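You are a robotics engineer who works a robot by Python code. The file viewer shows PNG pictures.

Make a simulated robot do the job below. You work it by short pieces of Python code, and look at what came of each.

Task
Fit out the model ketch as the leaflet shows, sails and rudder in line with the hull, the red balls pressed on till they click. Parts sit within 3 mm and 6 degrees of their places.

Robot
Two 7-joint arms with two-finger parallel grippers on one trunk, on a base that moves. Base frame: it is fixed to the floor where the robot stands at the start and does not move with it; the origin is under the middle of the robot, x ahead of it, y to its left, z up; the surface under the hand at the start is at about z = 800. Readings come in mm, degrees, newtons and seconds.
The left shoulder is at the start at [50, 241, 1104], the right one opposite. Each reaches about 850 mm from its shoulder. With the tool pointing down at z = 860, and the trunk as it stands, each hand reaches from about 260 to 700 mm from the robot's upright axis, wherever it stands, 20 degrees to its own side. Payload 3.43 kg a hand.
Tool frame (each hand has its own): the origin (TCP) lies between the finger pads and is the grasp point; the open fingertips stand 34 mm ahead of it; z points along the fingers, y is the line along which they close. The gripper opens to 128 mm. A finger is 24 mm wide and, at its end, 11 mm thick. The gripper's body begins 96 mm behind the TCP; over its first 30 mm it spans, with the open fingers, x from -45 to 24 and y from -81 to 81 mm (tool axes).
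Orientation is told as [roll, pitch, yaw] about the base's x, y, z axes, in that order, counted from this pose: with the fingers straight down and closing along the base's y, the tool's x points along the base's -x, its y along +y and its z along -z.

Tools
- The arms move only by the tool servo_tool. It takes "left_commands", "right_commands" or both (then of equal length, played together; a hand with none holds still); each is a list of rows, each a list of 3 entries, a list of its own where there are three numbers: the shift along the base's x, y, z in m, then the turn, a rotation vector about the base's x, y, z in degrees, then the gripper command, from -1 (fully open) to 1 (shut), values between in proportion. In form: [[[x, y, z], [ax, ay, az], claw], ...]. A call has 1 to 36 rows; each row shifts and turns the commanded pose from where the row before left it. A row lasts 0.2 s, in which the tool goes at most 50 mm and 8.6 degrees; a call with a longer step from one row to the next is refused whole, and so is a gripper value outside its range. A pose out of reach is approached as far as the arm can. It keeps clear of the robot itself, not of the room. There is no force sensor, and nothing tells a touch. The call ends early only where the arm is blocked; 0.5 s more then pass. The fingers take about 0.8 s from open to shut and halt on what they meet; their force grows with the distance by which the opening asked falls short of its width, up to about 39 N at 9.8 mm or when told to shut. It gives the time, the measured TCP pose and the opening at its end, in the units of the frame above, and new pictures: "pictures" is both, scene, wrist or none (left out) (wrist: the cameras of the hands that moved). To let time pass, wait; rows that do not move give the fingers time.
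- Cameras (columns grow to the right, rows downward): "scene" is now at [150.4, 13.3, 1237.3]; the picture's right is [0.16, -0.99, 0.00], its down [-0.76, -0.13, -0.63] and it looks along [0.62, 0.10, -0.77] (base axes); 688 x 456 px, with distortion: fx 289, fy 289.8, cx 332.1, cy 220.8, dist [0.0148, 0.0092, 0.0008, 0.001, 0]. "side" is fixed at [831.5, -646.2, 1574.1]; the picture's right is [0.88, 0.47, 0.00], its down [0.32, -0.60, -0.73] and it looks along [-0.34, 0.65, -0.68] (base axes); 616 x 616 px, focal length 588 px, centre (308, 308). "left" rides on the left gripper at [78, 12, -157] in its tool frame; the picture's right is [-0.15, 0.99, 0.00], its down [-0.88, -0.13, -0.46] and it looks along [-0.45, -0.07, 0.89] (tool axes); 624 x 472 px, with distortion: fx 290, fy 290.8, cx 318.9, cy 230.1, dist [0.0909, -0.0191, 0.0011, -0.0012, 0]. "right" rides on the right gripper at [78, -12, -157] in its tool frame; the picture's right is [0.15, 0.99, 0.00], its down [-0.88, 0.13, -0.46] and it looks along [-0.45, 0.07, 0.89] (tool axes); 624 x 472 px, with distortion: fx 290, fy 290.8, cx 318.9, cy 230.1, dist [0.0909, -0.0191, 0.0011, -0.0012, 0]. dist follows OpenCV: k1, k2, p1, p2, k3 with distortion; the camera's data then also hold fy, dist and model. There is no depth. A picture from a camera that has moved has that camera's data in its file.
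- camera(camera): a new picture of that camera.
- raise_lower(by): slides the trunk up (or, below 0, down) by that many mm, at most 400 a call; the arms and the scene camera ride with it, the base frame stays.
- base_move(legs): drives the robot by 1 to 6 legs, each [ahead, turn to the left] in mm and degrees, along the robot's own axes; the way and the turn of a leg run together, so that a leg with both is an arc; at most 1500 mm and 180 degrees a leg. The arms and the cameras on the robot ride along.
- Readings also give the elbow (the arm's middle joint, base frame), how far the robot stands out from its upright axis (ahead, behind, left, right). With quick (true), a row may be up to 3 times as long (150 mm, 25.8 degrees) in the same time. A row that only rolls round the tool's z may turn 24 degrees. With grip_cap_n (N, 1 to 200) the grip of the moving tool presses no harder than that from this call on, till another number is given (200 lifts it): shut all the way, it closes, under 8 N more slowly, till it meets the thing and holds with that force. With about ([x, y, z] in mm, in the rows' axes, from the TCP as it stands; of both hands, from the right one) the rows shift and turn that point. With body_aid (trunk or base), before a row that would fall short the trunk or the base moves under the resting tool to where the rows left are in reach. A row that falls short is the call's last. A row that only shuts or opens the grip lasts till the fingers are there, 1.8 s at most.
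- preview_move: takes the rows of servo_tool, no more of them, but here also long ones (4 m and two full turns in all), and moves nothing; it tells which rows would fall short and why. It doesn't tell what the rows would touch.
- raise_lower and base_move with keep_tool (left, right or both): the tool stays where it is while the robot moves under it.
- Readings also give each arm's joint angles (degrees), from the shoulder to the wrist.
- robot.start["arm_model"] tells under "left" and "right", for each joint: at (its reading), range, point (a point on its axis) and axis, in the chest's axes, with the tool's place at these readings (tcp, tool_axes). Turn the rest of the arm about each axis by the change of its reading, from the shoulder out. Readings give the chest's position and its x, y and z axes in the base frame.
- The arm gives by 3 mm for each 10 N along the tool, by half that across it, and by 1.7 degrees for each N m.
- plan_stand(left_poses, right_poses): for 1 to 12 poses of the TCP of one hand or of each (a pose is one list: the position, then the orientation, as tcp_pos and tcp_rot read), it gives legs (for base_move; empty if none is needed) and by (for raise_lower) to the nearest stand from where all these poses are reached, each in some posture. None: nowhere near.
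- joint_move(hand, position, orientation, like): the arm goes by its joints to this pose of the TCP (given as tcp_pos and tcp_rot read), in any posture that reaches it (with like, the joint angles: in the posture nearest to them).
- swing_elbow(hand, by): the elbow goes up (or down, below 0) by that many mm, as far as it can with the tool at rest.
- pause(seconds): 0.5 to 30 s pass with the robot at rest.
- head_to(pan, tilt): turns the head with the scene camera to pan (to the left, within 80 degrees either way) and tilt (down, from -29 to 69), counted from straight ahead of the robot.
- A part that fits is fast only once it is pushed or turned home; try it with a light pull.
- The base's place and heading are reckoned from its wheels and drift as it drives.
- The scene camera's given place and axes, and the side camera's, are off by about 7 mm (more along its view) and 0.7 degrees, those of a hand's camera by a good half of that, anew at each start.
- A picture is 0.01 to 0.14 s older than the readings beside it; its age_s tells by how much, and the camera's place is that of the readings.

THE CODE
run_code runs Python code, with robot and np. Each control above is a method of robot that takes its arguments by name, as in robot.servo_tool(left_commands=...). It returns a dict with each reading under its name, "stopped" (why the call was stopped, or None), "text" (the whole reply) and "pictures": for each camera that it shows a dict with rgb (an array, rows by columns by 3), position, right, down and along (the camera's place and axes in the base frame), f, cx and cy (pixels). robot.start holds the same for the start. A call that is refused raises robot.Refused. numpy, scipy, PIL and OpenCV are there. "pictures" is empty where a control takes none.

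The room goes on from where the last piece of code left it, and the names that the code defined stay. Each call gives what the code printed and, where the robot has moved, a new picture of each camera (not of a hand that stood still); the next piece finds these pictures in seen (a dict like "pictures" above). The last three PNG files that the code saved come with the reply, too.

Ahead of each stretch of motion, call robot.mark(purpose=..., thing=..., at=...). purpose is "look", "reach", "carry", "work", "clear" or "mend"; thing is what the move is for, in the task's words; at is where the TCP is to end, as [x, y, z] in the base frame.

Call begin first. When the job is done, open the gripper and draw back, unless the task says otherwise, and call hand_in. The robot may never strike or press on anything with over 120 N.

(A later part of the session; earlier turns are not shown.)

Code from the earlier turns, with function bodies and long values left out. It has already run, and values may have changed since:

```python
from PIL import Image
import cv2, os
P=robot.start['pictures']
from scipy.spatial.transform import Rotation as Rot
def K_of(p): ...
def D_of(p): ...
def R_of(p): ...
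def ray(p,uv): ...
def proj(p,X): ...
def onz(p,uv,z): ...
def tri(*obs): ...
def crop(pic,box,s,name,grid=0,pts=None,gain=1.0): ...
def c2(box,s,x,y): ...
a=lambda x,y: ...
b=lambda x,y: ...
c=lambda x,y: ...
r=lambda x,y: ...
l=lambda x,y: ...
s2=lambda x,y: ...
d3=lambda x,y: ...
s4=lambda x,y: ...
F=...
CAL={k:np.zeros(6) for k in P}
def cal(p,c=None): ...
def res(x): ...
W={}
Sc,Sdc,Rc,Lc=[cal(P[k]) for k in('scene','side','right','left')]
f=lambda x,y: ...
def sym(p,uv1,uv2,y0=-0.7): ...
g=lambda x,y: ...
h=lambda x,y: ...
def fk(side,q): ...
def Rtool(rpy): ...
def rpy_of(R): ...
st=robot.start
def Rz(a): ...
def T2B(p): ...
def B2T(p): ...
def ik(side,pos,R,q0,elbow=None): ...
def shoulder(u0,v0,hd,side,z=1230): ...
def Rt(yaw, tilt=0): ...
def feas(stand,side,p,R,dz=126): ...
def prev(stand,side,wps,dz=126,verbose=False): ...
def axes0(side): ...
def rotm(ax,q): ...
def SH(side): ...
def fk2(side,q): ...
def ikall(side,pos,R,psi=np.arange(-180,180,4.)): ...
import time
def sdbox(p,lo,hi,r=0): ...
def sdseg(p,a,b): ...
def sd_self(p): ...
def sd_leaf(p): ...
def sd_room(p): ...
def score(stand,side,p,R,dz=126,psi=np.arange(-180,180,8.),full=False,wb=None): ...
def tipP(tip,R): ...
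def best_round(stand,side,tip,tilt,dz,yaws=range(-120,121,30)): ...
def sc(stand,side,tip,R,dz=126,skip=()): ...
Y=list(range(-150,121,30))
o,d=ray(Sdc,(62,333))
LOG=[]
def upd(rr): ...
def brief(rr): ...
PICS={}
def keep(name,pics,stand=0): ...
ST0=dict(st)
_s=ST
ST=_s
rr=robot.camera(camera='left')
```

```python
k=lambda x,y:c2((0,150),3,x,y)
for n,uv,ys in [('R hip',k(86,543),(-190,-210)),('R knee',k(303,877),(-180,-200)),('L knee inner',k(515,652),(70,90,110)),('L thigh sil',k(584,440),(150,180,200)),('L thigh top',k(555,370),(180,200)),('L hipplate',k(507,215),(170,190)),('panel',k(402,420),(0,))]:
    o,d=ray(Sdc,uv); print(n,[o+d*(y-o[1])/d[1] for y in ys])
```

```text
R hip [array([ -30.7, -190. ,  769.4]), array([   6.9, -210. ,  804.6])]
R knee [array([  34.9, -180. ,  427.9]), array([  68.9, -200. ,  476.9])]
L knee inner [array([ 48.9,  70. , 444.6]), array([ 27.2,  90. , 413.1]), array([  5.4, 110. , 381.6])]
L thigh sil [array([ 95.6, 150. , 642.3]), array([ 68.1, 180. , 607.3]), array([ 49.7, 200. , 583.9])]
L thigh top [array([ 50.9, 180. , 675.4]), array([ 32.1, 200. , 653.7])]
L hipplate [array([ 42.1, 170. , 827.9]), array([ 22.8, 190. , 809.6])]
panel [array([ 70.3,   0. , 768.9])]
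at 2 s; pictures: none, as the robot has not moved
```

```python
for H in [(148,-26,-30),(148,-5,-30),(148,15,-30),(142,0,-34)]:
    print('H',H,'hip u',round(max((Rz(H[2])@[x,y,0])[0] for x,y in[(60,190),(30,210)])+H[0]))
    print('  ',{n:max(sc(H,s,tip,Rt(y,t),124) for y in Y) for n,s,tip,t in [('hat','left',(818,427,804),0),('hatP','left',(453,-280,910),0),('grP','left',(410,-322,910),0),('rud','left',(800,130,803),0),('slL','left',(488,224,820),40),('slS','left',(867,310,810),25),('red','right',(675,-419,806),20),('mastL','left',(808,-22,1010),0),('mastLP','left',(453,-321,1130),0),('mastS','left',(807,-83,950),0),('mastSP','left',(452,-141,1060),0),('bow','right',(650,-320,810),0),('rudP','right',(452,-60,910),0)]})
    print('  ',score(H,'left',(818,427,838),Rt(-80),124,psi=np.arange(-180,180,3.),full=True,wb=-1))
```

```text
H (148, -26, -30) hip u 295
   {'hat': 26, 'hatP': 47, 'grP': 26, 'rud': 31, 'slL': 51, 'slS': 34, 'red': 41, 'mastL': 50, 'mastLP': 26, 'mastS': 33, 'mastSP': 76, 'bow': 23, 'rudP': 24}
   (np.float64(27.90505626885549), array([  85.6,   45.1,  137.1,   35.3, -126.7,  -63.6, -122.8]), {'jm': np.float64(29.569535903130486), 'cs': np.float64(125.04603521580461), 'cr': np.float64(27.90505626885549), 'hs': np.float64(82.8263690484307), 'elb': array([ 606.2,  252.6, 1196.9])})
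H (148, -5, -30) hip u 295
   {'hat': 32, 'hatP': 40, 'grP': 18, 'rud': 30, 'slL': 42, 'slS': 33, 'red': 41, 'mastL': 50, 'mastLP': 17, 'mastS': 33, 'mastSP': 80, 'bow': 25, 'rudP': 31}
   (np.float64(34.13521112018506), array([  88.5,   41. ,  135.2,   41.8, -125.2,  -61.4, -124. ]), {'jm': np.float64(35.546520213512395), 'cs': np.float64(120.12532674063971), 'cr': np.float64(34.13521112018506), 'hs': np.float64(82.8263690484307), 'elb': array([ 613.1,  252. , 1207.5])})
H (148, 15, -30) hip u 295
   {'hat': 36, 'hatP': 32, 'grP': 10, 'rud': 30, 'slL': 34, 'slS': 33, 'red': 40, 'mastL': 50, 'mastLP': 7, 'mastS': 33, 'mastSP': 74, 'bow': 19, 'rudP': 38}
   (np.float64(38.20555078333223), array([  90.4,   37.4,  134. ,   46.7, -124. ,  -59.8, -124.5]), {'jm': np.float64(39.026754083102446), 'cs': np.float64(115.56738662923905), 'cr': np.float64(38.20555078333223), 'hs': np.float64(82.8263690484307), 'elb': array([ 617.5,  253.2, 1215.4])})
H (142, 0, -34) hip u 298
   {'hat': 34, 'hatP': 49, 'grP': 28, 'rud': 32, 'slL': 44, 'slS': 37, 'red': 40, 'mastL': 50, 'mastLP': 27, 'mastS': 33, 'mastSP': 83, 'bow': -99, 'rudP': 24}
   (np.float64(36.4485204950895), array([  89.1,   45.4,  134.9,   43.4, -124.8,  -60.9, -125.7]), {'jm': np.float64(36.4485204950895), 'cs': np.float64(125.59207451932727), 'cr': np.float64(36.53830938572116), 'hs': np.float64(82.82636904843059), 'elb': array([ 619.3,  247.1, 1210.1])})
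at 2 s; pictures: none, as the robot has not moved
```

```python
_ik=ikall
Q3=-1
def ikall(side,pos,R,psi=np.arange(-180,180,4.)):
    Q,E,w,PS=_ik(side,pos,R,psi)
    if Q3: m=Q[:,2]*Q3>0; Q,E,PS=Q[m],E[m],PS[m]
    return Q,E,w,PS
for H in [(148,-26,-30),(148,-5,-30),(148,15,-30),(145,10,-33),(145,30,-33)]:
    print('H',H,'hip u',round(max((Rz(H[2])@[x,y,0])[0] for x,y in[(60,190),(30,210)])+H[0]))
    print('  ',{n:max(sc(H,s,tip,Rt(y,t),124) for y in Y) for n,s,tip,t in [('hat','left',(818,427,804),0),('hatP','left',(453,-280,910),0),('grP','left',(410,-322,910),0),('rud','left',(800,130,803),0),('slL','left',(488,224,820),40),('slS','left',(867,310,810),25),('red','right',(675,-419,806),20),('mastL','left',(808,-22,1010),0),('mastLP','left',(453,-321,1130),0),('mastS','left',(807,-83,950),0),('mastSP','left',(452,-141,1060),0),('bow','right',(650,-320,810),0),('rudP','right',(452,-60,910),0)]})
    print('  ',score(H,'left',(818,427,838),Rt(-80),124,psi=np.arange(-180,180,3.),full=True,wb=-1))
    print('  ',score(H,'left',(818,427,838),Rt(8),124,psi=np.arange(-180,180,3.),full=True,wb=-1))
```

```text
H (148, -26, -30) hip u 295
   {'hat': 21, 'hatP': 47, 'grP': 26, 'rud': 28, 'slL': 29, 'slS': 32, 'red': 41, 'mastL': 50, 'mastLP': 26, 'mastS': 33, 'mastSP': 76, 'bow': 23, 'rudP': 24}
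   (np.float64(22.531516339446426), array([  86.4,   68.8, -139.2,   35.3,  136.2,  -61.5,  -95.2]), {'jm': np.float64(23.466609721012503), 'cs': np.float64(144.91043259585416), 'cr': np.float64(22.531516339446426), 'hs': np.float64(82.8263690484307), 'elb': array([ 560.7,  342.5, 1204.6])})
   (np.float64(22.531516339446426), array([  86.4,   68.8, -139.2,   35.3,  136.2,  -61.5,   -7.2]), {'jm': np.float64(23.466609721012503), 'cs': np.float64(144.91043259585416), 'cr': np.float64(22.531516339446426), 'hs': np.float64(54.41321694621301), 'elb': array([ 560.7,  342.5, 1204.6])})
H (148, -5, -30) hip u 295
   {'hat': 24, 'hatP': 40, 'grP': 18, 'rud': 29, 'slL': 29, 'slS': 32, 'red': 41, 'mastL': 50, 'mastLP': 17, 'mastS': 33, 'mastSP': 80, 'bow': 25, 'rudP': 31}
   (np.float64(23.30403654196472), array([  88.9,   70.5, -135.9,   41.8,  128.4,  -60.5,  -89. ]), {'jm': np.float64(33.2974595013298), 'cs': np.float64(146.21188684337432), 'cr': np.float64(23.30403654196472), 'hs': np.float64(82.8263690484307), 'elb': array([ 556.5,  369.7, 1210.8])})
   (np.float64(23.30403654196472), array([  88.9,   70.5, -135.9,   41.8,  128.4,  -60.5,   -1. ]), {'jm': np.float64(33.2974595013298), 'cs': np.float64(146.21188684337432), 'cr': np.float64(23.30403654196472), 'hs': np.float64(54.41321694621301), 'elb': array([ 556.5,  369.7, 1210.8])})
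H (148, 15, -30) hip u 295
   {'hat': 22, 'hatP': 32, 'grP': 10, 'rud': 30, 'slL': 29, 'slS': 33, 'red': 40, 'mastL': 50, 'mastLP': 7, 'mastS': 33, 'mastSP': 74, 'bow': 19, 'rudP': 38}
   (np.float64(24.229555190550272), array([  91.1,   71.1, -135.2,   46.7,  124. ,  -59.8,  -84. ]), {'jm': np.float64(35.258969505917094), 'cs': np.float64(146.68821910400766), 'cr': np.float64(24.229555190550272), 'hs': np.float64(82.8263690484307), 'elb': array([ 555. ,  391.9, 1215.4])})
   (np.float64(24.229555190550272), array([  91.1,   71.1, -135.2,   46.7,  124. ,  -59.8,    4. ]), {'jm': np.float64(35.258969505917094), 'cs': np.float64(146.68821910400766), 'cr': np.float64(24.229555190550272), 'hs': np.float64(54.41321694621301), 'elb': array([ 555. ,  391.9, 1215.4])})
H (145, 10, -33) hip u 299
   {'hat': 22, 'hatP': 42, 'grP': 21, 'rud': 31, 'slL': 29, 'slS': 36, 'red': 40, 'mastL': 50, 'mastLP': 19, 'mastS': 33, 'mastSP': 82, 'bow': -99, 'rudP': 30}
   (np.float64(24.42274933760349), array([  91.3,   75.7, -135.5,   46.6,  124. ,  -59.8,  -85.6]), {'jm': np.float64(34.35570107124019), 'cs': np.float64(149.94799783654338), 'cr': np.float64(24.42274933760349), 'hs': np.float64(82.8263690484307), 'elb': array([ 556. ,  384.7, 1215.3])})
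   (np.float64(24.42274933760349), array([  91.3,   75.7, -135.5,   46.6,  124. ,  -59.8,    2.4]), {'jm': np.float64(34.35570107124019), 'cs': np.float64(149.94799783654338), 'cr': np.float64(24.42274933760349), 'hs': np.float64(54.41321694621301), 'elb': array([ 556. ,  384.7, 1215.3])})
H (145, 30, -33) hip u 299
   {'hat': 24, 'hatP': 35, 'grP': 13, 'rud': 31, 'slL': 29, 'slS': 37, 'red': 40, 'mastL': 50, 'mastLP': 9, 'mastS': 33, 'mastSP': 76, 'bow': -99, 'rudP': 37}
   (np.float64(24.847136409810275), array([  92.8,   76.1, -134.2,   51. ,  119.7,  -59.5,  -80.7]), {'jm': np.float64(38.25093025990435), 'cs': np.float64(150.21656661874613), 'cr': np.float64(24.847136409810275), 'hs': np.float64(82.8263690484307), 'elb': array([ 554.8,  406.3, 1217.8])})
   (np.float64(24.847136409810275), array([  92.8,   76.1, -134.2,   51. ,  119.7,  -59.5,    7.3]), {'jm': np.float64(38.25093025990435), 'cs': np.float64(150.21656661874613), 'cr': np.float64(24.847136409810275), 'hs': np.float64(54.41321694621301), 'elb': array([ 554.8,  406.3, 1217.8])})
at 2 s; pictures: none, as the robot has not moved
```

```python
robot.mark(purpose='reach',thing='green hatch',at=[730,565,1200])
rr=upd(robot.base_move(legs=[[152,0],[0,-21]])); brief(rr); print(rr['stopped'])
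```

```text
time_s: 4.9 | left_tcp_pos: [617.7, 166.7, 1289.3] | left_tcp_rot: [-0.1, -0.1, -20.9] | left_finger_gap: 128.0 | left_joint angles: [-12.2, 135.8, 36.7, 92.8, 136.6, -101.7, 28.2] | left_elbow: [417.5, 376.5, 1449.5] | right_tcp_pos: [577.0, -292.7, 1295.7] | right_tcp_rot: [-0.1, 0.0, -20.7] | right_finger_gap: 128.1 | right_joint angles: [123.7, 15.1, -89.4, 56.1, -66.6, 115.2, -133.5] | right_elbow: [326.4, -390.4, 1395.4] | trunk travel left (down, up): [-399.0, 2.0] | robot x, y, heading: [151.0, 0.1, -20.6] | stands out: [549.0, 280.0, 522.0, 366.0] | chest position: [151.6, -1.0, 1226.9] | chest axes: [[0.9352, -0.3542, -0.0001], [0.3542, 0.9352, 0.0003], [0.0, -0.0003, 1.0]] | head pan, tilt: [9.4, 50.7]
None
at 5 s; pictures: scene, right, left, side
```

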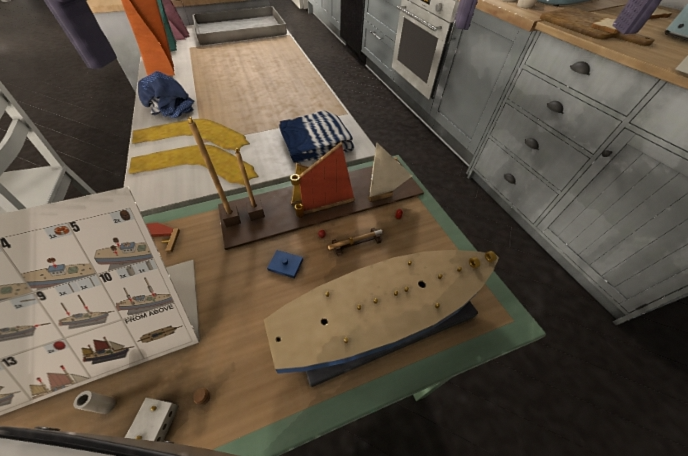

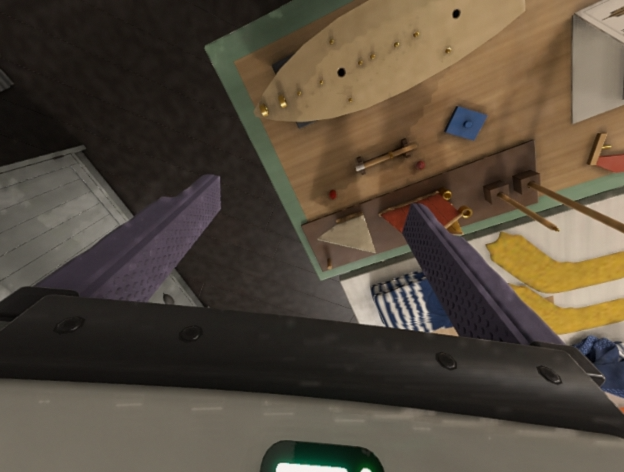

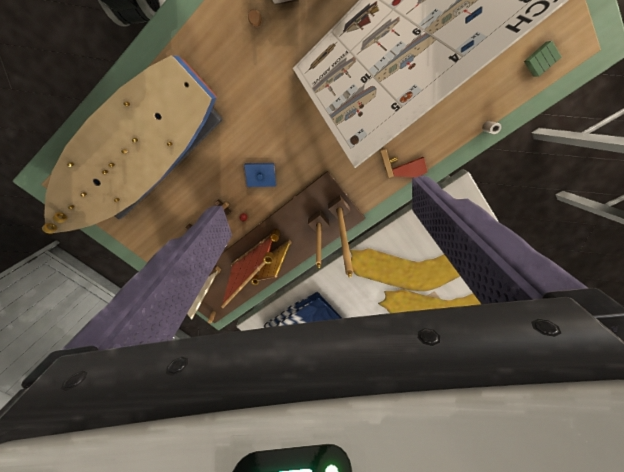

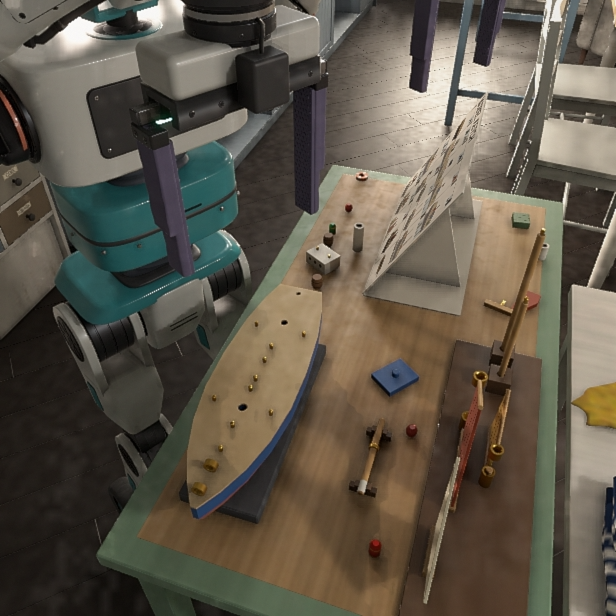

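```python
STAND=1
keep('h0',seen,1)
from scipy import ndimage as ndi
LM={k:W[k].copy() for k in W if k[:2] in('h_','p_')}
STO={0:np.zeros(3),1:np.zeros(3)}
def stoT(o):
    R=Rz(o[2]); c=np.array([450,0,0.]); return R, c-R@c+[o[0],o[1],0]
MOUNT={}
def mounts():
    for s in('left','right'):
        ps=[];Rs=[]
        for p in PICS.values():
            if p['cam']==s:
                T=np.array(p['st'][s+'_tcp_pos']);R=Rtool(p['st'][s+'_tcp_rot']); ps.append(R.T@(p['position']-T)); Rs.append(R_of(p)@R)
        MOUNT[s]=(np.mean(ps,0),Rot.from_matrix(Rs).mean().as_matrix())
mounts(); print(MOUNT)
MNOM={'left':(np.array([78,12,-157.]),MOUNT['left'][1].copy()),'right':(np.array([78,-12,-157.]),MOUNT['right'][1].copy())}
for s in MNOM: MOUNT[s]=(np.array([78,11.8 if s=='left' else -11.8,-156.6]),MOUNT[s][1])
def toolpose(p):
    s=p['cam']; T=np.array(p['st'][s+'_tcp_pos']);R=Rtool(p['st'][s+'_tcp_rot'])
    R2=MOUNT[s][1].T@R_of(p); R2=R2.T
    Rm=Rot.from_matrix([R,R2]).mean().as_matrix()
    T2=p['position']-Rm@MOUNT[s][0]
    return (T+T2)/2,Rm
def campose(p,C=None,so=None,dp=None):
    # camera in the world (start) frame
    s=p['cam']; C=CAL[s] if C is None else C
    if s in MNOM:
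        if 'tp' not in p: p['tp']=toolpose(p)
        T,R=p['tp']
        dp=p.get('dp',np.zeros(6)) if dp is None else dp
        T=T+dp[:3]; R=Rot.from_rotvec(np.radians(dp[3:])).as_matrix()@R
        pos=T+R@MNOM[s][0]; Rc=MNOM[s][1]@R.T
    else:
        pos=np.array(p['position']);Rc=R_of(p)
        dp=p.get('dp',np.zeros(6)) if dp is None else dp
        pos=pos+dp[:3]; Rc=Rc@Rot.from_rotvec(np.radians(dp[3:])).as_matrix().T
    pos=pos+Rc.T@C[:3]; Rc=Rot.from_rotvec(np.radians(C[3:])).as_matrix()@Rc
    if s!='side':
        Rs,ts=stoT(STO[p['stand']] if so is None else so); pos=Rs@pos+ts; Rc=Rc@Rs.T
    q=dict(p); q['position']=pos; q['right'],q['down'],q['along']=Rc; return q
def toolcam(s,C=None,rgb=None):
    C=CAL[s] if C is None else C
    pos,Rc=MNOM[s]; pos=pos+Rc.T@C[:3]; Rc=Rot.from_rotvec(np.radians(C[3:])).as_matrix()@Rc
    q=dict(P[s]); q['position']=pos; q['right'],q['down'],q['along']=Rc; q['rgb']=rgb; return q
def blob(q,X,kind,rad,search=3):
    uv=proj(q,X)[0]; d=(X-q['position'])@q['along']
    if d<30: return None
    r=rad*q['f']/d*1.15+1.2; H,Wd=q['rgb'].shape[:2]; m=int(r+search+6)
    if not(m<uv[0]<Wd-m and m<uv[1]<H-m): return None
    u0,v0=int(uv[0])-m,int(uv[1])-m; a=q['rgb'][v0:v0+2*m+1,u0:u0+2*m+1].astype(float)
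    yy,xx=np.mgrid[v0:v0+2*m+1,u0:u0+2*m+1]; c=uv.copy()
    for it in range(6):
        rr_=np.hypot(xx-c[0],yy-c[1]); ring=(rr_>r+0.5)&(rr_<r+3.5); bg=np.median(a[ring],0)
        if not(0.4<bg[2]/bg[0]<0.78 and 0.72<bg[1]/bg[0]<0.95): return None
        if np.percentile(np.abs(a[ring][:,2]/np.maximum(a[ring][:,0],1)-bg[2]/bg[0]),90)>0.1: return None
        if kind=='h': w=np.clip((0.8-a.sum(2)/bg.sum())/0.55,0,1)
        else:
            ch=bg[2]/bg[0]-a[...,2]/np.maximum(a[...,0],1); w=np.clip((ch-0.04)/0.13,0,1); w=np.maximum(w,np.clip((a[...,1]/bg[1]-1.1)/0.15,0,1))
        w=w*(rr_<r+(search if it<3 else 0.8))
        if w.sum()<0.12*np.pi*(r-1.2)**2+1: return None
        c=np.array([(w*xx).sum(),(w*yy).sum()])/w.sum()
    return c
RAD={'h_rud':4,'h_miz':6,'h_main':7}
OB={}
def detect(name,search=3,only=None,show=None,s=None):
    q=campose(PICS[name]); out={}
    for k,X in LM.items():
        if k[:2] not in('h_','p_') or (only and k not in only) or (k in GONE and name not in EARLY): continue
        c=blob(q,X,k[0],RAD.get(k,5.2),search)
        if c is not None: out[k]=c
    OB[name]={k:(c,0.25 if k[0]=='h' else 0.35) for k,c in out.items()}
    return {k:np.round(c-proj(q,LM[k])[0],1).tolist() for k,c in out.items()}
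GONE=set(); EARLY=set()
for n in PICS: print(n,detect(n))
```

```text
{'left': (array([  77.3,   12. , -156. ]), array([[-0.1,  1. ,  0. ],
       [-0.9, -0.1, -0.5],
       [-0.5, -0.1,  0.9]])), 'right': (array([  78.2,  -11.2, -155.8]), array([[ 0.1,  1. , -0. ],
       [-0.9,  0.1, -0.5],
       [-0.5,  0.1,  0.9]]))}
s0_scene {'h_rud': [0.1, 0.2], 'h_miz': [0.2, 0.3], 'h_main': [0.2, -0.1], 'p_barN': [-0.1, 0.1], 'p_cab1': [0.3, 0.1], 'p_cab2': [0.1, 0.3], 'p_hat1': [0.2, 0.4], 'p_hat2': [0.1, 0.4], 'p_lampN': [0.2, 0.2], 'p_jib1': [0.2, 0.4], 'p_jib2': [0.1, 0.4]}
s0_right {'h_rud': [0.2, 0.3], 'h_miz': [0.2, 0.6], 'h_main': [0.2, 0.4], 'p_barN': [0.4, 0.3], 'p_barF': [0.1, 0.1], 'p_cab1': [-0.0, 0.5], 'p_cab2': [-0.1, 0.4], 'p_hat1': [-0.1, 0.5], 'p_hat2': [0.2, 0.4], 'p_lampN': [0.2, 0.4], 'p_lampF': [0.2, 0.2], 'p_jib1': [0.0, 0.6], 'p_jib2': [0.4, 0.5]}
s0_left {'h_rud': [0.1, 1.1], 'h_miz': [0.3, 1.5], 'p_barN': [0.4, 1.3], 'p_barF': [0.4, 1.0], 'p_cab1': [0.3, 1.4], 'p_cab2': [0.3, 1.4]}
s0_side {'h_rud': [0.1, 0.2], 'h_miz': [0.3, -0.1], 'h_main': [0.2, 0.1], 'p_barN': [0.1, 0.2], 'p_barF': [0.3, -0.1], 'p_cab1': [0.1, 0.4], 'p_cab2': [0.1, 0.1], 'p_hat1': [0.2, 0.3], 'p_hat2': [0.4, 0.0], 'p_lampN': [-0.0, 0.2], 'p_lampF': [0.0, 0.1], 'p_jib1': [0.1, 0.2], 'p_jib2': [0.1, 0.3]}
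s1_scene {'h_rud': [0.2, 0.6], 'h_miz': [0.0, 0.3], 'h_main': [0.3, 0.3], 'p_barN': [-0.1, 0.8], 'p_barF': [0.1, 0.8], 'p_cab1': [0.1, 0.7], 'p_cab2': [0.2, 0.6], 'p_hat1': [0.2, 0.6], 'p_hat2': [0.1, 0.4], 'p_lampN': [0.2, 0.7], 'p_jib1': [0.3, 0.4], 'p_jib2': [0.3, 0.7]}
s1_right {'h_rud': [1.2, -0.5], 'h_miz': [1.0, -0.2], 'h_main': [0.6, 0.2], 'p_barN': [1.2, -0.3], 'p_barF': [0.7, -0.3], 'p_cab1': [0.5, -0.1], 'p_cab2': [0.4, -0.1], 'p_hat1': [0.4, -0.1], 'p_hat2': [0.5, -0.2], 'p_lampN': [0.6, -0.0], 'p_lampF': [0.7, -0.1], 'p_jib1': [0.6, 0.1], 'p_jib2': [0.5, 0.2]}
s1_left {'h_rud': [0.3, 0.8], 'h_miz': [0.4, 0.9], 'h_main': [0.7, 1.2], 'p_barN': [0.6, 0.7], 'p_barF': [0.4, 0.6], 'p_cab1': [0.4, 0.9], 'p_cab2': [0.4, 0.9], 'p_hat1': [0.6, 0.9], 'p_hat2': [0.7, 0.9], 'p_lampN': [0.7, 1.0], 'p_lampF': [0.4, 0.9], 'p_jib1': [0.5, 1.2]}
s1_side {'h_rud': [0.0, 0.1], 'h_miz': [0.2, -0.1], 'h_main': [0.2, 0.1], 'p_barN': [-0.1, -0.3], 'p_barF': [0.2, 0.3], 'p_cab1': [0.1, 0.2], 'p_cab2': [0.1, 0.2], 'p_hat1': [0.1, 0.3], 'p_hat2': [0.3, -0.2], 'p_lampN': [-0.1, 0.2], 'p_lampF': [0.0, 0.1], 'p_jib1': [0.1, 0.2], 'p_jib2': [0.1, 0.3]}
h0_scene {'h_rud': [-0.0, 2.4], 'h_miz': [0.0, 2.1], 'h_main': [0.7, 1.8], 'p_barN': [0.2, 2.5], 'p_barF': [0.4, 2.2], 'p_cab1': [0.6, 2.1], 'p_cab2': [0.6, 2.0], 'p_hat1': [0.6, 2.3], 'p_hat2': [0.6, 2.1], 'p_lampN': [0.8, 2.4], 'p_lampF': [0.8, 1.9], 'p_jib1': [0.8, 1.9], 'p_jib2': [0.9, 2.0]}
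h0_right {'h_miz': [0.6, -2.0], 'h_main': [-0.2, -1.0], 'p_barF': [0.3, -1.7], 'p_cab1': [0.0, -1.6], 'p_cab2': [-0.2, -1.4], 'p_hat1': [-0.3, -1.6], 'p_hat2': [-0.2, -1.4], 'p_lampN': [-0.6, -1.5], 'p_lampF': [-0.4, -1.3], 'p_jib1': [-0.5, -1.2], 'p_jib2': [-0.4, -0.8]}
h0_left {'h_rud': [-2.0, -0.5], 'h_miz': [-1.9, -0.4], 'h_main': [-1.9, 0.4], 'p_barN': [-2.1, -0.6], 'p_barF': [-1.7, -0.3], 'p_cab1': [-1.9, -0.2], 'p_cab2': [-2.2, -0.1], 'p_hat1': [-2.0, -0.1], 'p_lampN': [-2.3, -0.1], 'p_lampF': [-2.0, 0.0], 'p_jib1': [-1.8, 0.2], 'p_jib2': [-1.6, 0.2]}
h0_side {'h_rud': [0.0, 0.2], 'h_miz': [0.3, -0.1], 'h_main': [0.2, 0.2], 'p_barN': [0.1, 0.3], 'p_barF': [0.2, 0.2], 'p_cab1': [0.1, 0.2], 'p_cab2': [0.0, 0.2], 'p_hat1': [0.2, 0.3], 'p_hat2': [0.3, -0.1], 'p_lampN': [-0.0, 0.2], 'p_lampF': [0.0, 0.1], 'p_jib1': [0.1, 0.2], 'p_jib2': [0.1, 0.3]}
at 5 s; pictures: none, as the robot has not moved
```

```python
def sheet(items,name,cols=2):
    w=max(i.width for i in items);h=max(i.height for i in items);rows=(len(items)+cols-1)//cols
    im=Image.new('RGB',(w*cols,h*rows))
    for j,i in enumerate(items): im.paste(i,((j%cols)*w,(j//cols)*h))
    im.save(name)
sheet([crop(PICS['s0_left'],(195,195,255,255),11,None,5,gain=1.5),crop(PICS['s1_left'],(395,165,455,225),11,None,5,gain=1.5),
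       crop(PICS['s1_right'],(185,165,245,225),11,None,5,gain=1.5),crop(PICS['s0_right'],(385,190,445,250),11,None,5,gain=1.5)],'a.png')
crop(PICS['h0_left'],(360,20,580,200),7,'b.png',10,gain=1.2)
crop(PICS['h0_scene'],(0,180,210,400),6,'c.png',gain=1.2)
```

```text
at 5 s; pictures: a.png, b.png, c.png
```

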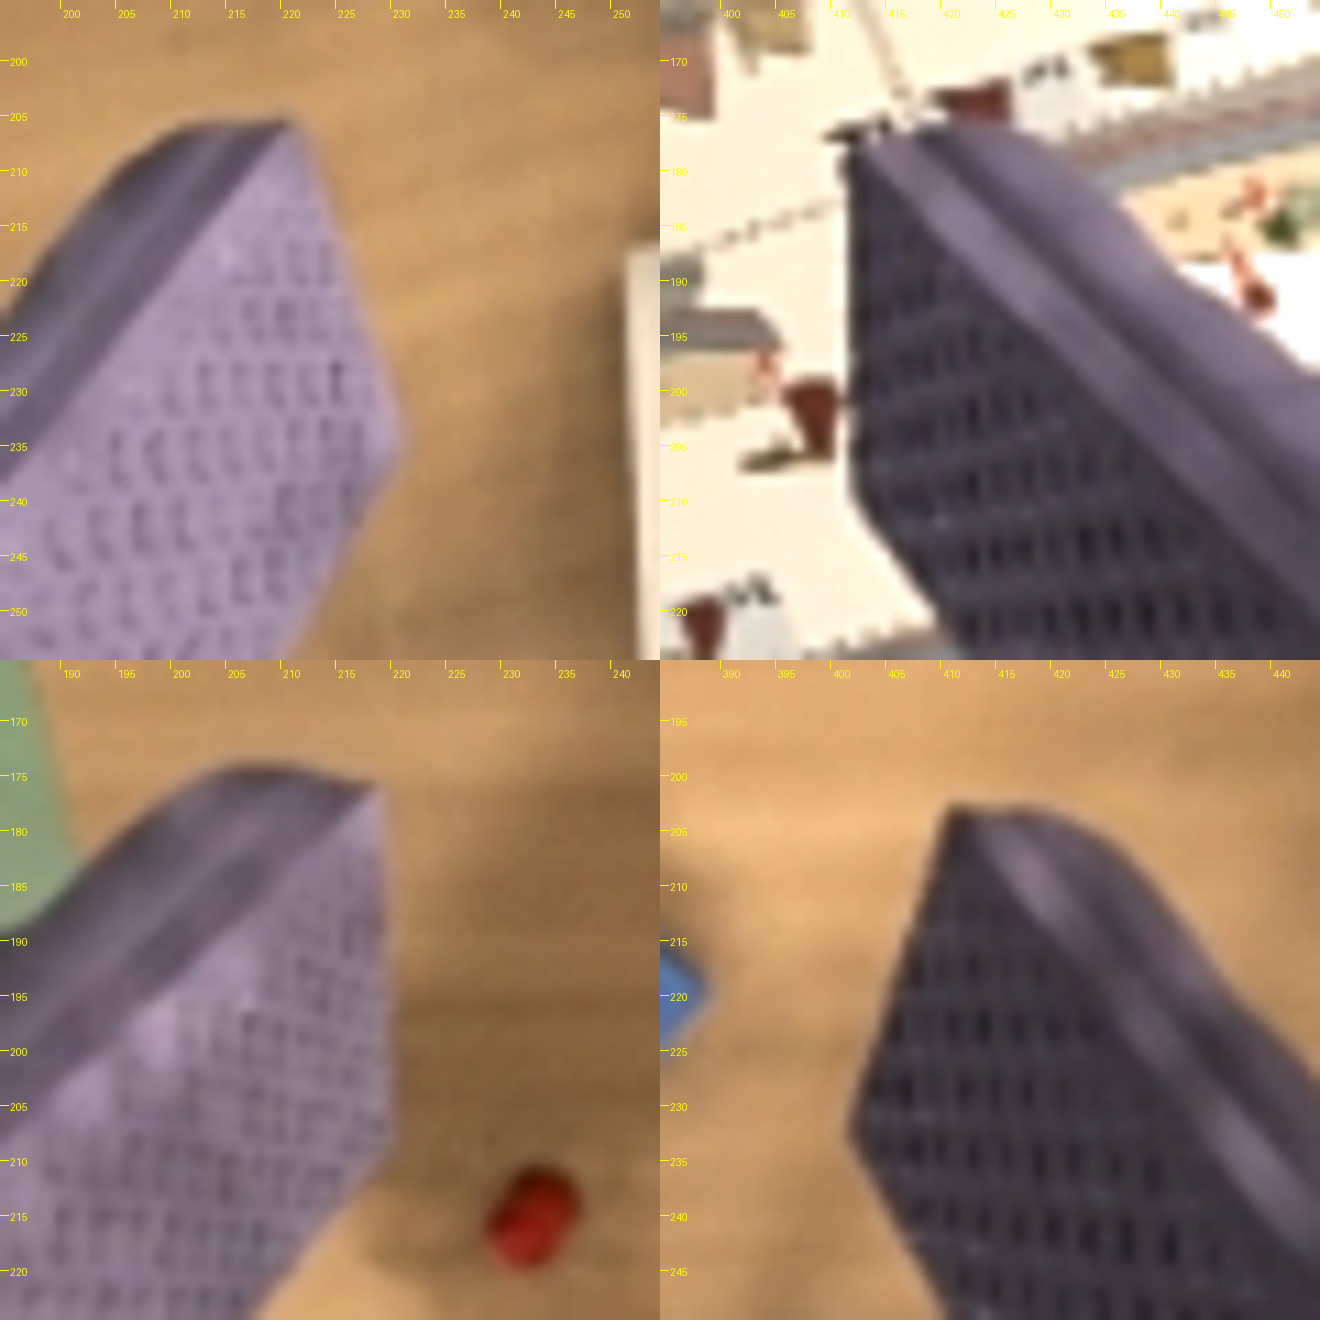

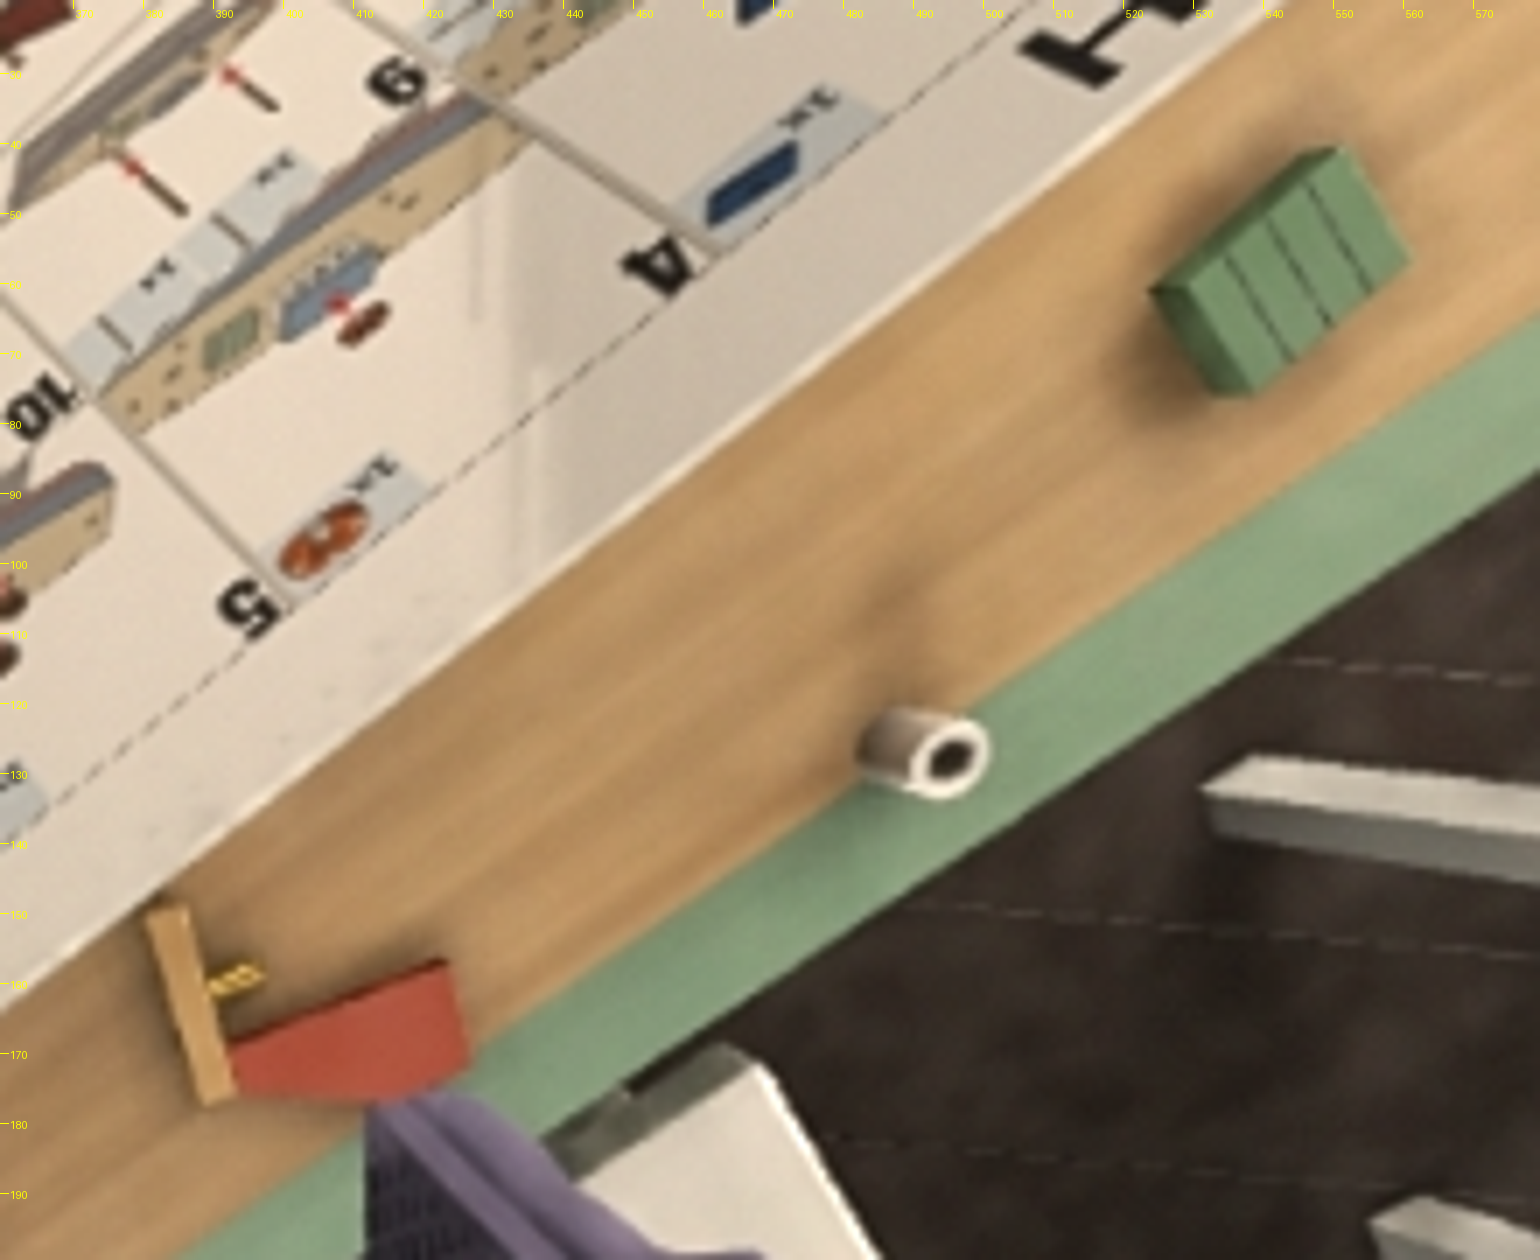

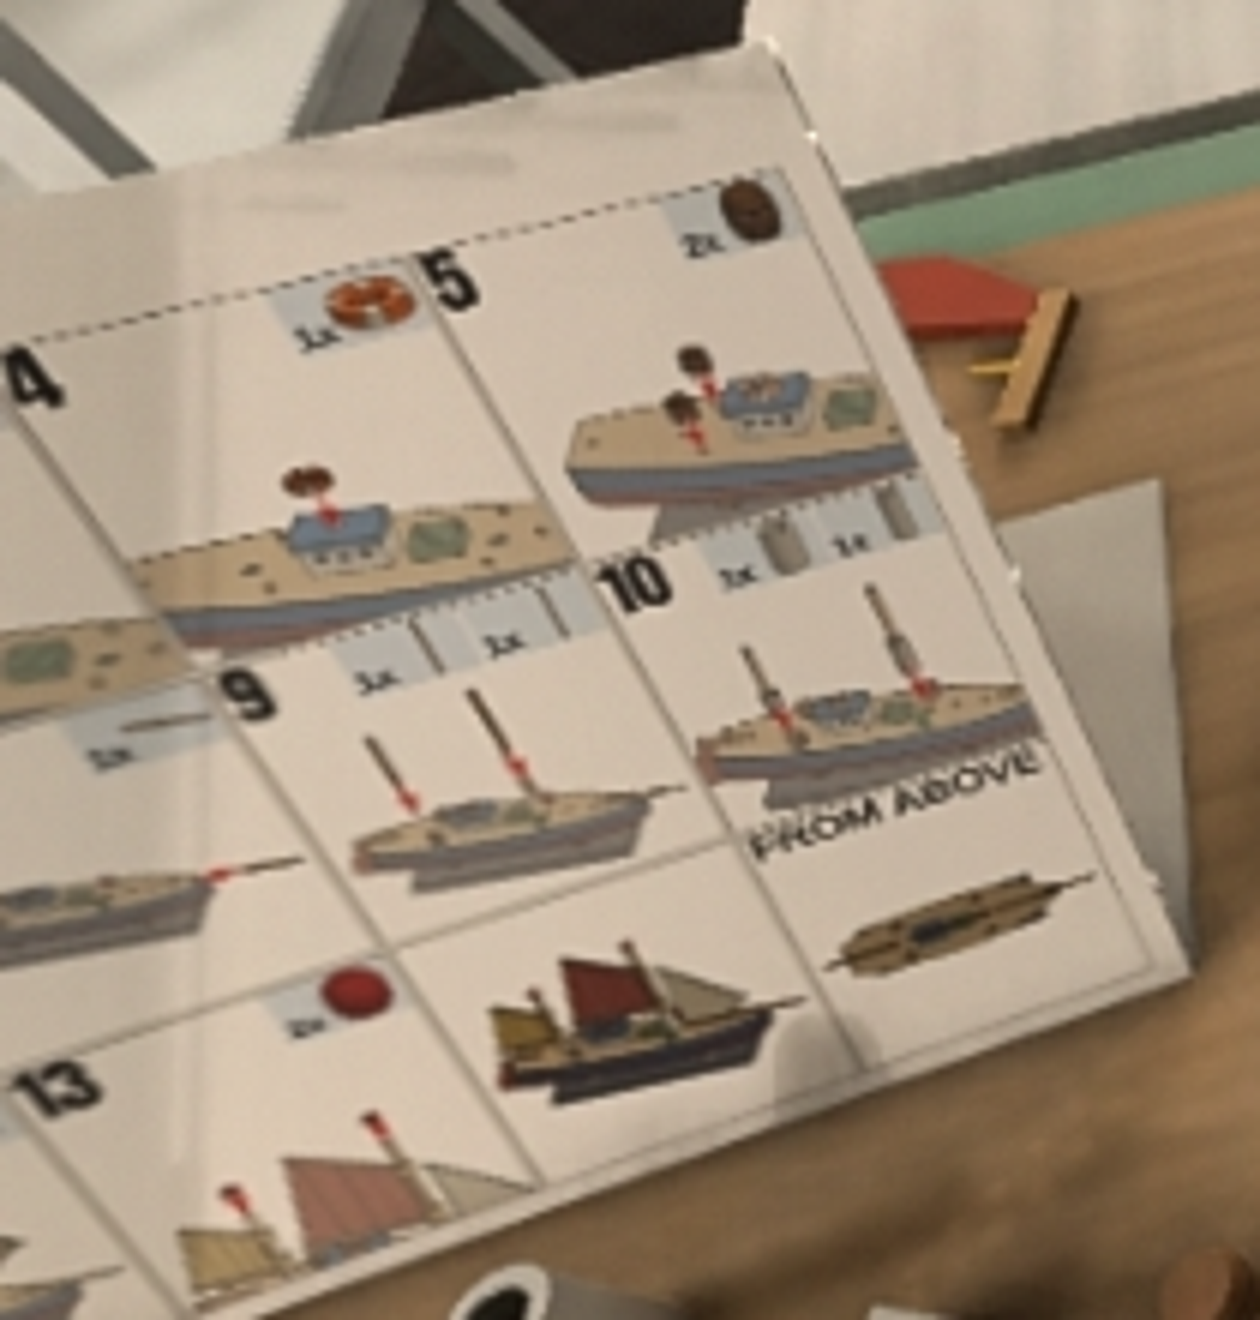

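```python
FING=[('left',128,(1,-1),(221.4,205.3)),('left',128,(-1,-1),(231.4,235.0)),('left',128,(1,1),(411.7,177.5)),('left',128,(-1,1),(411.8,209.6)),
      ('right',128,(1,-1),(219.4,175.9)),('right',128,(-1,-1),(220.4,208.2)),('right',128,(1,1),(410.6,202.5)),('right',128,(-1,1),(401.3,232.5))]
FG=np.array([12,0,34.])
MAN={}   # hand-picked: MAN[pic][landmark]=(uv,sigma)
for k in('cabp1','cabp2','sleeveL','ball1','ball2','roofpeg','mastS_top','main_ringtop','jib_top','boardNL','sternN','sternF'):
    LM[k]=W[k].copy()
    for p,uv in F[k]: MAN.setdefault('s0_'+p['cam'],{})[k]=(np.array(uv)+[0.15,0.15],0.6)
from scipy.sparse import lil_matrix
def pj(q,X):
    Xc=(np.atleast_2d(X)-q['position'])@R_of(q).T; x=Xc[:,0]/Xc[:,2];y=Xc[:,1]/Xc[:,2]; k1,k2,p1,p2,k3=D_of(q); r2=x*x+y*y; rad=1+k1*r2+k2*r2*r2
    return np.c_[q['f']*(x*rad+2*p1*x*y+p2*(r2+2*x*x))+q['cx'],q.get('fy',q['f'])*(y*rad+p1*(r2+2*y*y)+2*p2*x*y)+q['cy']]
proj=lambda q,X:pj(q,np.array(X,float))
def BA(verbose=True,skip=()):
    global FG
    obs={n:{**OB.get(n,{}),**MAN.get(n,{})} for n in PICS if n not in skip}; obs={n:o for n,o in obs.items() if len(o)>=1}
    cams=['scene','side','left','right']; lms=sorted({k for o in obs.values() for k in o}); sts=[s for s in STO if s]; pn=[n for n in obs if PICS[n]['cam']!='side']
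    x0=np.r_[np.concatenate([CAL[c] for c in cams]),FG,np.concatenate([STO[s] for s in sts]),np.concatenate([LM[k] for k in lms]),np.concatenate([PICS[n].get('dp',np.zeros(6)) for n in pn])]
    iS=27;iL=iS+3*len(sts);iP=iL+3*len(lms); li={k:i for i,k in enumerate(lms)}
    deck=[li[k] for k in('h_rud','h_miz','h_main')]; pegs=[li[k] for k in lms if k[:2]=='p_']
    def res(x,sp=None):
        C={c:x[6*i:6*i+6] for i,c in enumerate(cams)}; X=x[iL:iP].reshape(-1,3); out=[]
        def add(r,cols):
            if sp is not None: sp.append((len(r),cols))
            out.append(r)
        for n,o in obs.items():
            p=PICS[n]; s=p['stand']; j=pn.index(n) if n in pn else None
            so=x[iS+3*sts.index(s):iS+3*sts.index(s)+3] if s else np.zeros(3)
            q=campose(p,C[p['cam']],so,x[iP+6*j:iP+6*j+6] if j is not None else np.zeros(6))
            ks=list(o); r=(pj(q,X[[li[k] for k in ks]])-np.array([o[k][0] for k in ks]))/np.array([o[k][1] for k in ks])[:,None]
            if sp is not None:
                base=list(range(6*cams.index(p['cam']),6*cams.index(p['cam'])+6))+(list(range(iS+3*sts.index(s),iS+3*sts.index(s)+3)) if s else [])+(list(range(iP+6*j,iP+6*j+6)) if j is not None else [])
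                for k in ks: sp.append((2,base+list(range(iL+3*li[k],iL+3*li[k]+3))))
            out.append(r.ravel())
        for s,gap,(a,b_),uv in FING: add((pj(toolcam(s,C[s]),np.array([a*x[24],b_*(gap/2+x[25]),x[26]]))[0]-uv)/0.3,list(range(27)))
        add((x[24:27]-[12,0,34])/[0.7,0.7,0.5],[24,25,26])
        for i,c in enumerate(cams):
            s=(2.5,0.3) if c in MNOM else (4.5,0.45); add(C[c]/np.repeat(s,3),list(range(6*i,6*i+6)))
        for i in range(len(sts)): add(x[iS+3*i:iS+3*i+3]/[10,10,1.5],list(range(iS+3*i,iS+3*i+3)))
        for j,n in enumerate(pn): add(x[iP+6*j:iP+6*j+6]/np.repeat((0.5,0.07) if PICS[n]['cam'] in MNOM else (0.5,0.06),3),list(range(iP+6*j,iP+6*j+6)))
        add((X[deck,2]-X[deck,2].mean())/0.1,[iL+3*i+2 for i in deck]); add((X[pegs,2]-X[pegs,2].mean())/0.15,[iL+3*i+2 for i in pegs])
        return np.concatenate(out)
    sp=[];r0=res(x0,sp); J=lil_matrix((len(r0),len(x0)),dtype=int);i=0
    for m,cols in sp:
        for ii in range(i,i+m): J[ii,cols]=1
        i+=m
    from scipy.optimize._numdiff import approx_derivative,group_columns
    J=J.tocsc(); grp=group_columns(J); x=x0.copy()
    for it in range(5):
        r=res(x); Jm=approx_derivative(res,x,method='2-point',abs_step=1e-4,f0=r,sparsity=(J,grp)).toarray()
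        w=1/np.sqrt(np.maximum(1,np.abs(r)/2)); Hs=(Jm*w[:,None]).T@(Jm*w[:,None])+1e-6*np.eye(len(x)); x=x-np.linalg.solve(Hs,Jm.T@(r*w*w))
    sd=np.sqrt(np.diag(np.linalg.inv(Hs))); r=res(x)
    for i,c in enumerate(cams): CAL[c]=x[6*i:6*i+6].copy()
    FG=x[24:27].copy()
    for i,s in enumerate(sts): STO[s]=x[iS+3*i:iS+3*i+3].copy()
    for k in lms: LM[k]=x[iL+3*li[k]:iL+3*li[k]+3].copy()
    for j,n in enumerate(pn): PICS[n]['dp']=x[iP+6*j:iP+6*j+6].copy()
    if verbose:
        print('rms',round(np.sqrt((r**2).mean()),2),'max',round(np.abs(r).max(),1),'FG',np.round(FG,2).tolist())
        for i,c in enumerate(cams): print(c,np.round(CAL[c],2).tolist(),np.round(sd[6*i:6*i+6],2).tolist())
        print('stands',{s:np.round(STO[s],2).tolist() for s in sts},'deck z',round(LM['h_miz'][2],2),'+-',round(sd[iL+3*li['h_miz']+2],2))
t0=time.time(); BA(); print(time.time()-t0)
for k in LM: print(k,np.round(B2T(LM[k]),1).tolist())
q=campose(PICS['h0_left']); m=lambda x,y:c2((360,20),7,x,y); qs=campose(PICS['s0_side'])
for uv1,uv2 in [(m(1338,146),b(1226,290)),(m(1411,259),b(1314,298)),(m(1250,396),b(1318,344)),(m(1184,285),b(1224,337))]:
    X,e_=tri((q,uv1),(qs,uv2)); print(B2T(X),e_,B2T(onz(q,uv1,817)))
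```

```text
rms 0.33 max 1.7 FG [11.7, 1.16, 33.82]
scene [-1.23, -2.05, 0.95, -0.29, 0.55, 0.37] [1.05, 1.54, 1.45, 0.16, 0.11, 0.08]
side [-3.89, 1.4, -0.06, -0.24, 0.05, -0.05] [2.36, 2.17, 2.06, 0.11, 0.14, 0.15]
left [0.71, -1.07, 2.11, 0.02, 0.04, -0.34] [0.37, 0.55, 1.29, 0.14, 0.09, 0.07]
right [3.73, -0.16, 2.29, 0.12, 0.23, -0.08] [0.53, 0.57, 1.28, 0.15, 0.13, 0.07]
stands {1: [1.7, 0.85, 0.08]} deck z 903.92 +- 1.46
0.7134921550750732
h_rud [453.1, -65.1, 903.9]
h_miz [453.5, -140.1, 903.9]
h_main [454.6, -320.5, 903.9]
p_barN [413.2, -160.8, 908.7]
p_barF [493.2, -160.3, 908.7]
p_cab1 [453.5, -200.6, 908.8]
p_cab2 [453.7, -230.7, 908.8]
p_hat1 [453.9, -268.8, 908.8]
p_hat2 [454.1, -288.6, 908.8]
p_lampN [411.2, -321.1, 908.7]
p_lampF [497.3, -320.6, 908.8]
p_jib1 [454.4, -355.8, 908.8]
p_jib2 [454.5, -395.8, 908.8]
cabp1 [418.6, 161.2, 831.5]
cabp2 [449.2, 142.6, 832.0]
sleeveL [490.2, 224.9, 861.1]
ball1 [434.9, 362.9, 807.8]
ball2 [688.8, -216.7, 808.4]
roofpeg [640.9, -113.1, 818.5]
mastS_top [808.3, -83.0, 1005.2]
main_ringtop [766.5, -185.3, 932.3]
jib_top [749.4, -369.7, 984.9]
boardNL [730.2, 5.4, 805.7]
sternN [414.6, -50.5, 903.0]
sternF [490.5, -50.1, 904.6]
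[801.5 450.7 812.9] [0. 0.] [800.  448.4 817. ]
[837.2 455.9 812.9] [0.3 0.3] [835.9 453.8 817. ]
[839.3 413.  818.3] [0.4 0.4] [840.3 413.9 817. ]
[803.5 410.1 816.6] [1.3 1.3] [804.7 410.3 817. ]
at 5 s; pictures: none, as the robot has not moved
```

```python
def avg(name,n=10):
    p=PICS[name]; a=[p['rgb'].astype(float)]+[robot.camera(camera=p['cam'])['pictures'][p['cam']]['rgb'].astype(float) for i in range(n)]
    p['rgb']=np.round(np.mean(a,0)).astype(np.uint8)
LFc=[T2B(B2T(x)+[1.5,1,-1.3]) for x in ([589.5,609.1,1062.8],[663.2,197.5,1064.],[439.9,584.4,806.4])]
def rect(name,box=(0,0,420,300),s=3.5,gain=1.2):
    q=campose(PICS[name]); ex=(LFc[1]-LFc[0]);ex/=np.linalg.norm(ex); ey=LFc[2]-LFc[0]; ey/=np.linalg.norm(ey)
    yy,xx=np.mgrid[box[1]:box[3]:1/s,box[0]:box[2]:1/s]; X=LFc[0]+xx[...,None]*ex+yy[...,None]*ey
    uv=pj(q,X.reshape(-1,3)).reshape(*xx.shape,2).astype(np.float32)
    a=cv2.remap(q['rgb'],uv[...,0],uv[...,1],cv2.INTER_LANCZOS4); return Image.fromarray(np.clip(a*gain,0,255).astype(np.uint8))
avg('h0_left',6);avg('h0_scene',6)
sheet([rect('h0_left',(160,30,420,130),6,1.0),rect('h0_scene',(160,30,420,130),6)],'a.png',1)
print(robot.camera(camera='left')['text'])
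```

```text
taken
at 5 s; pictures: a.png
```

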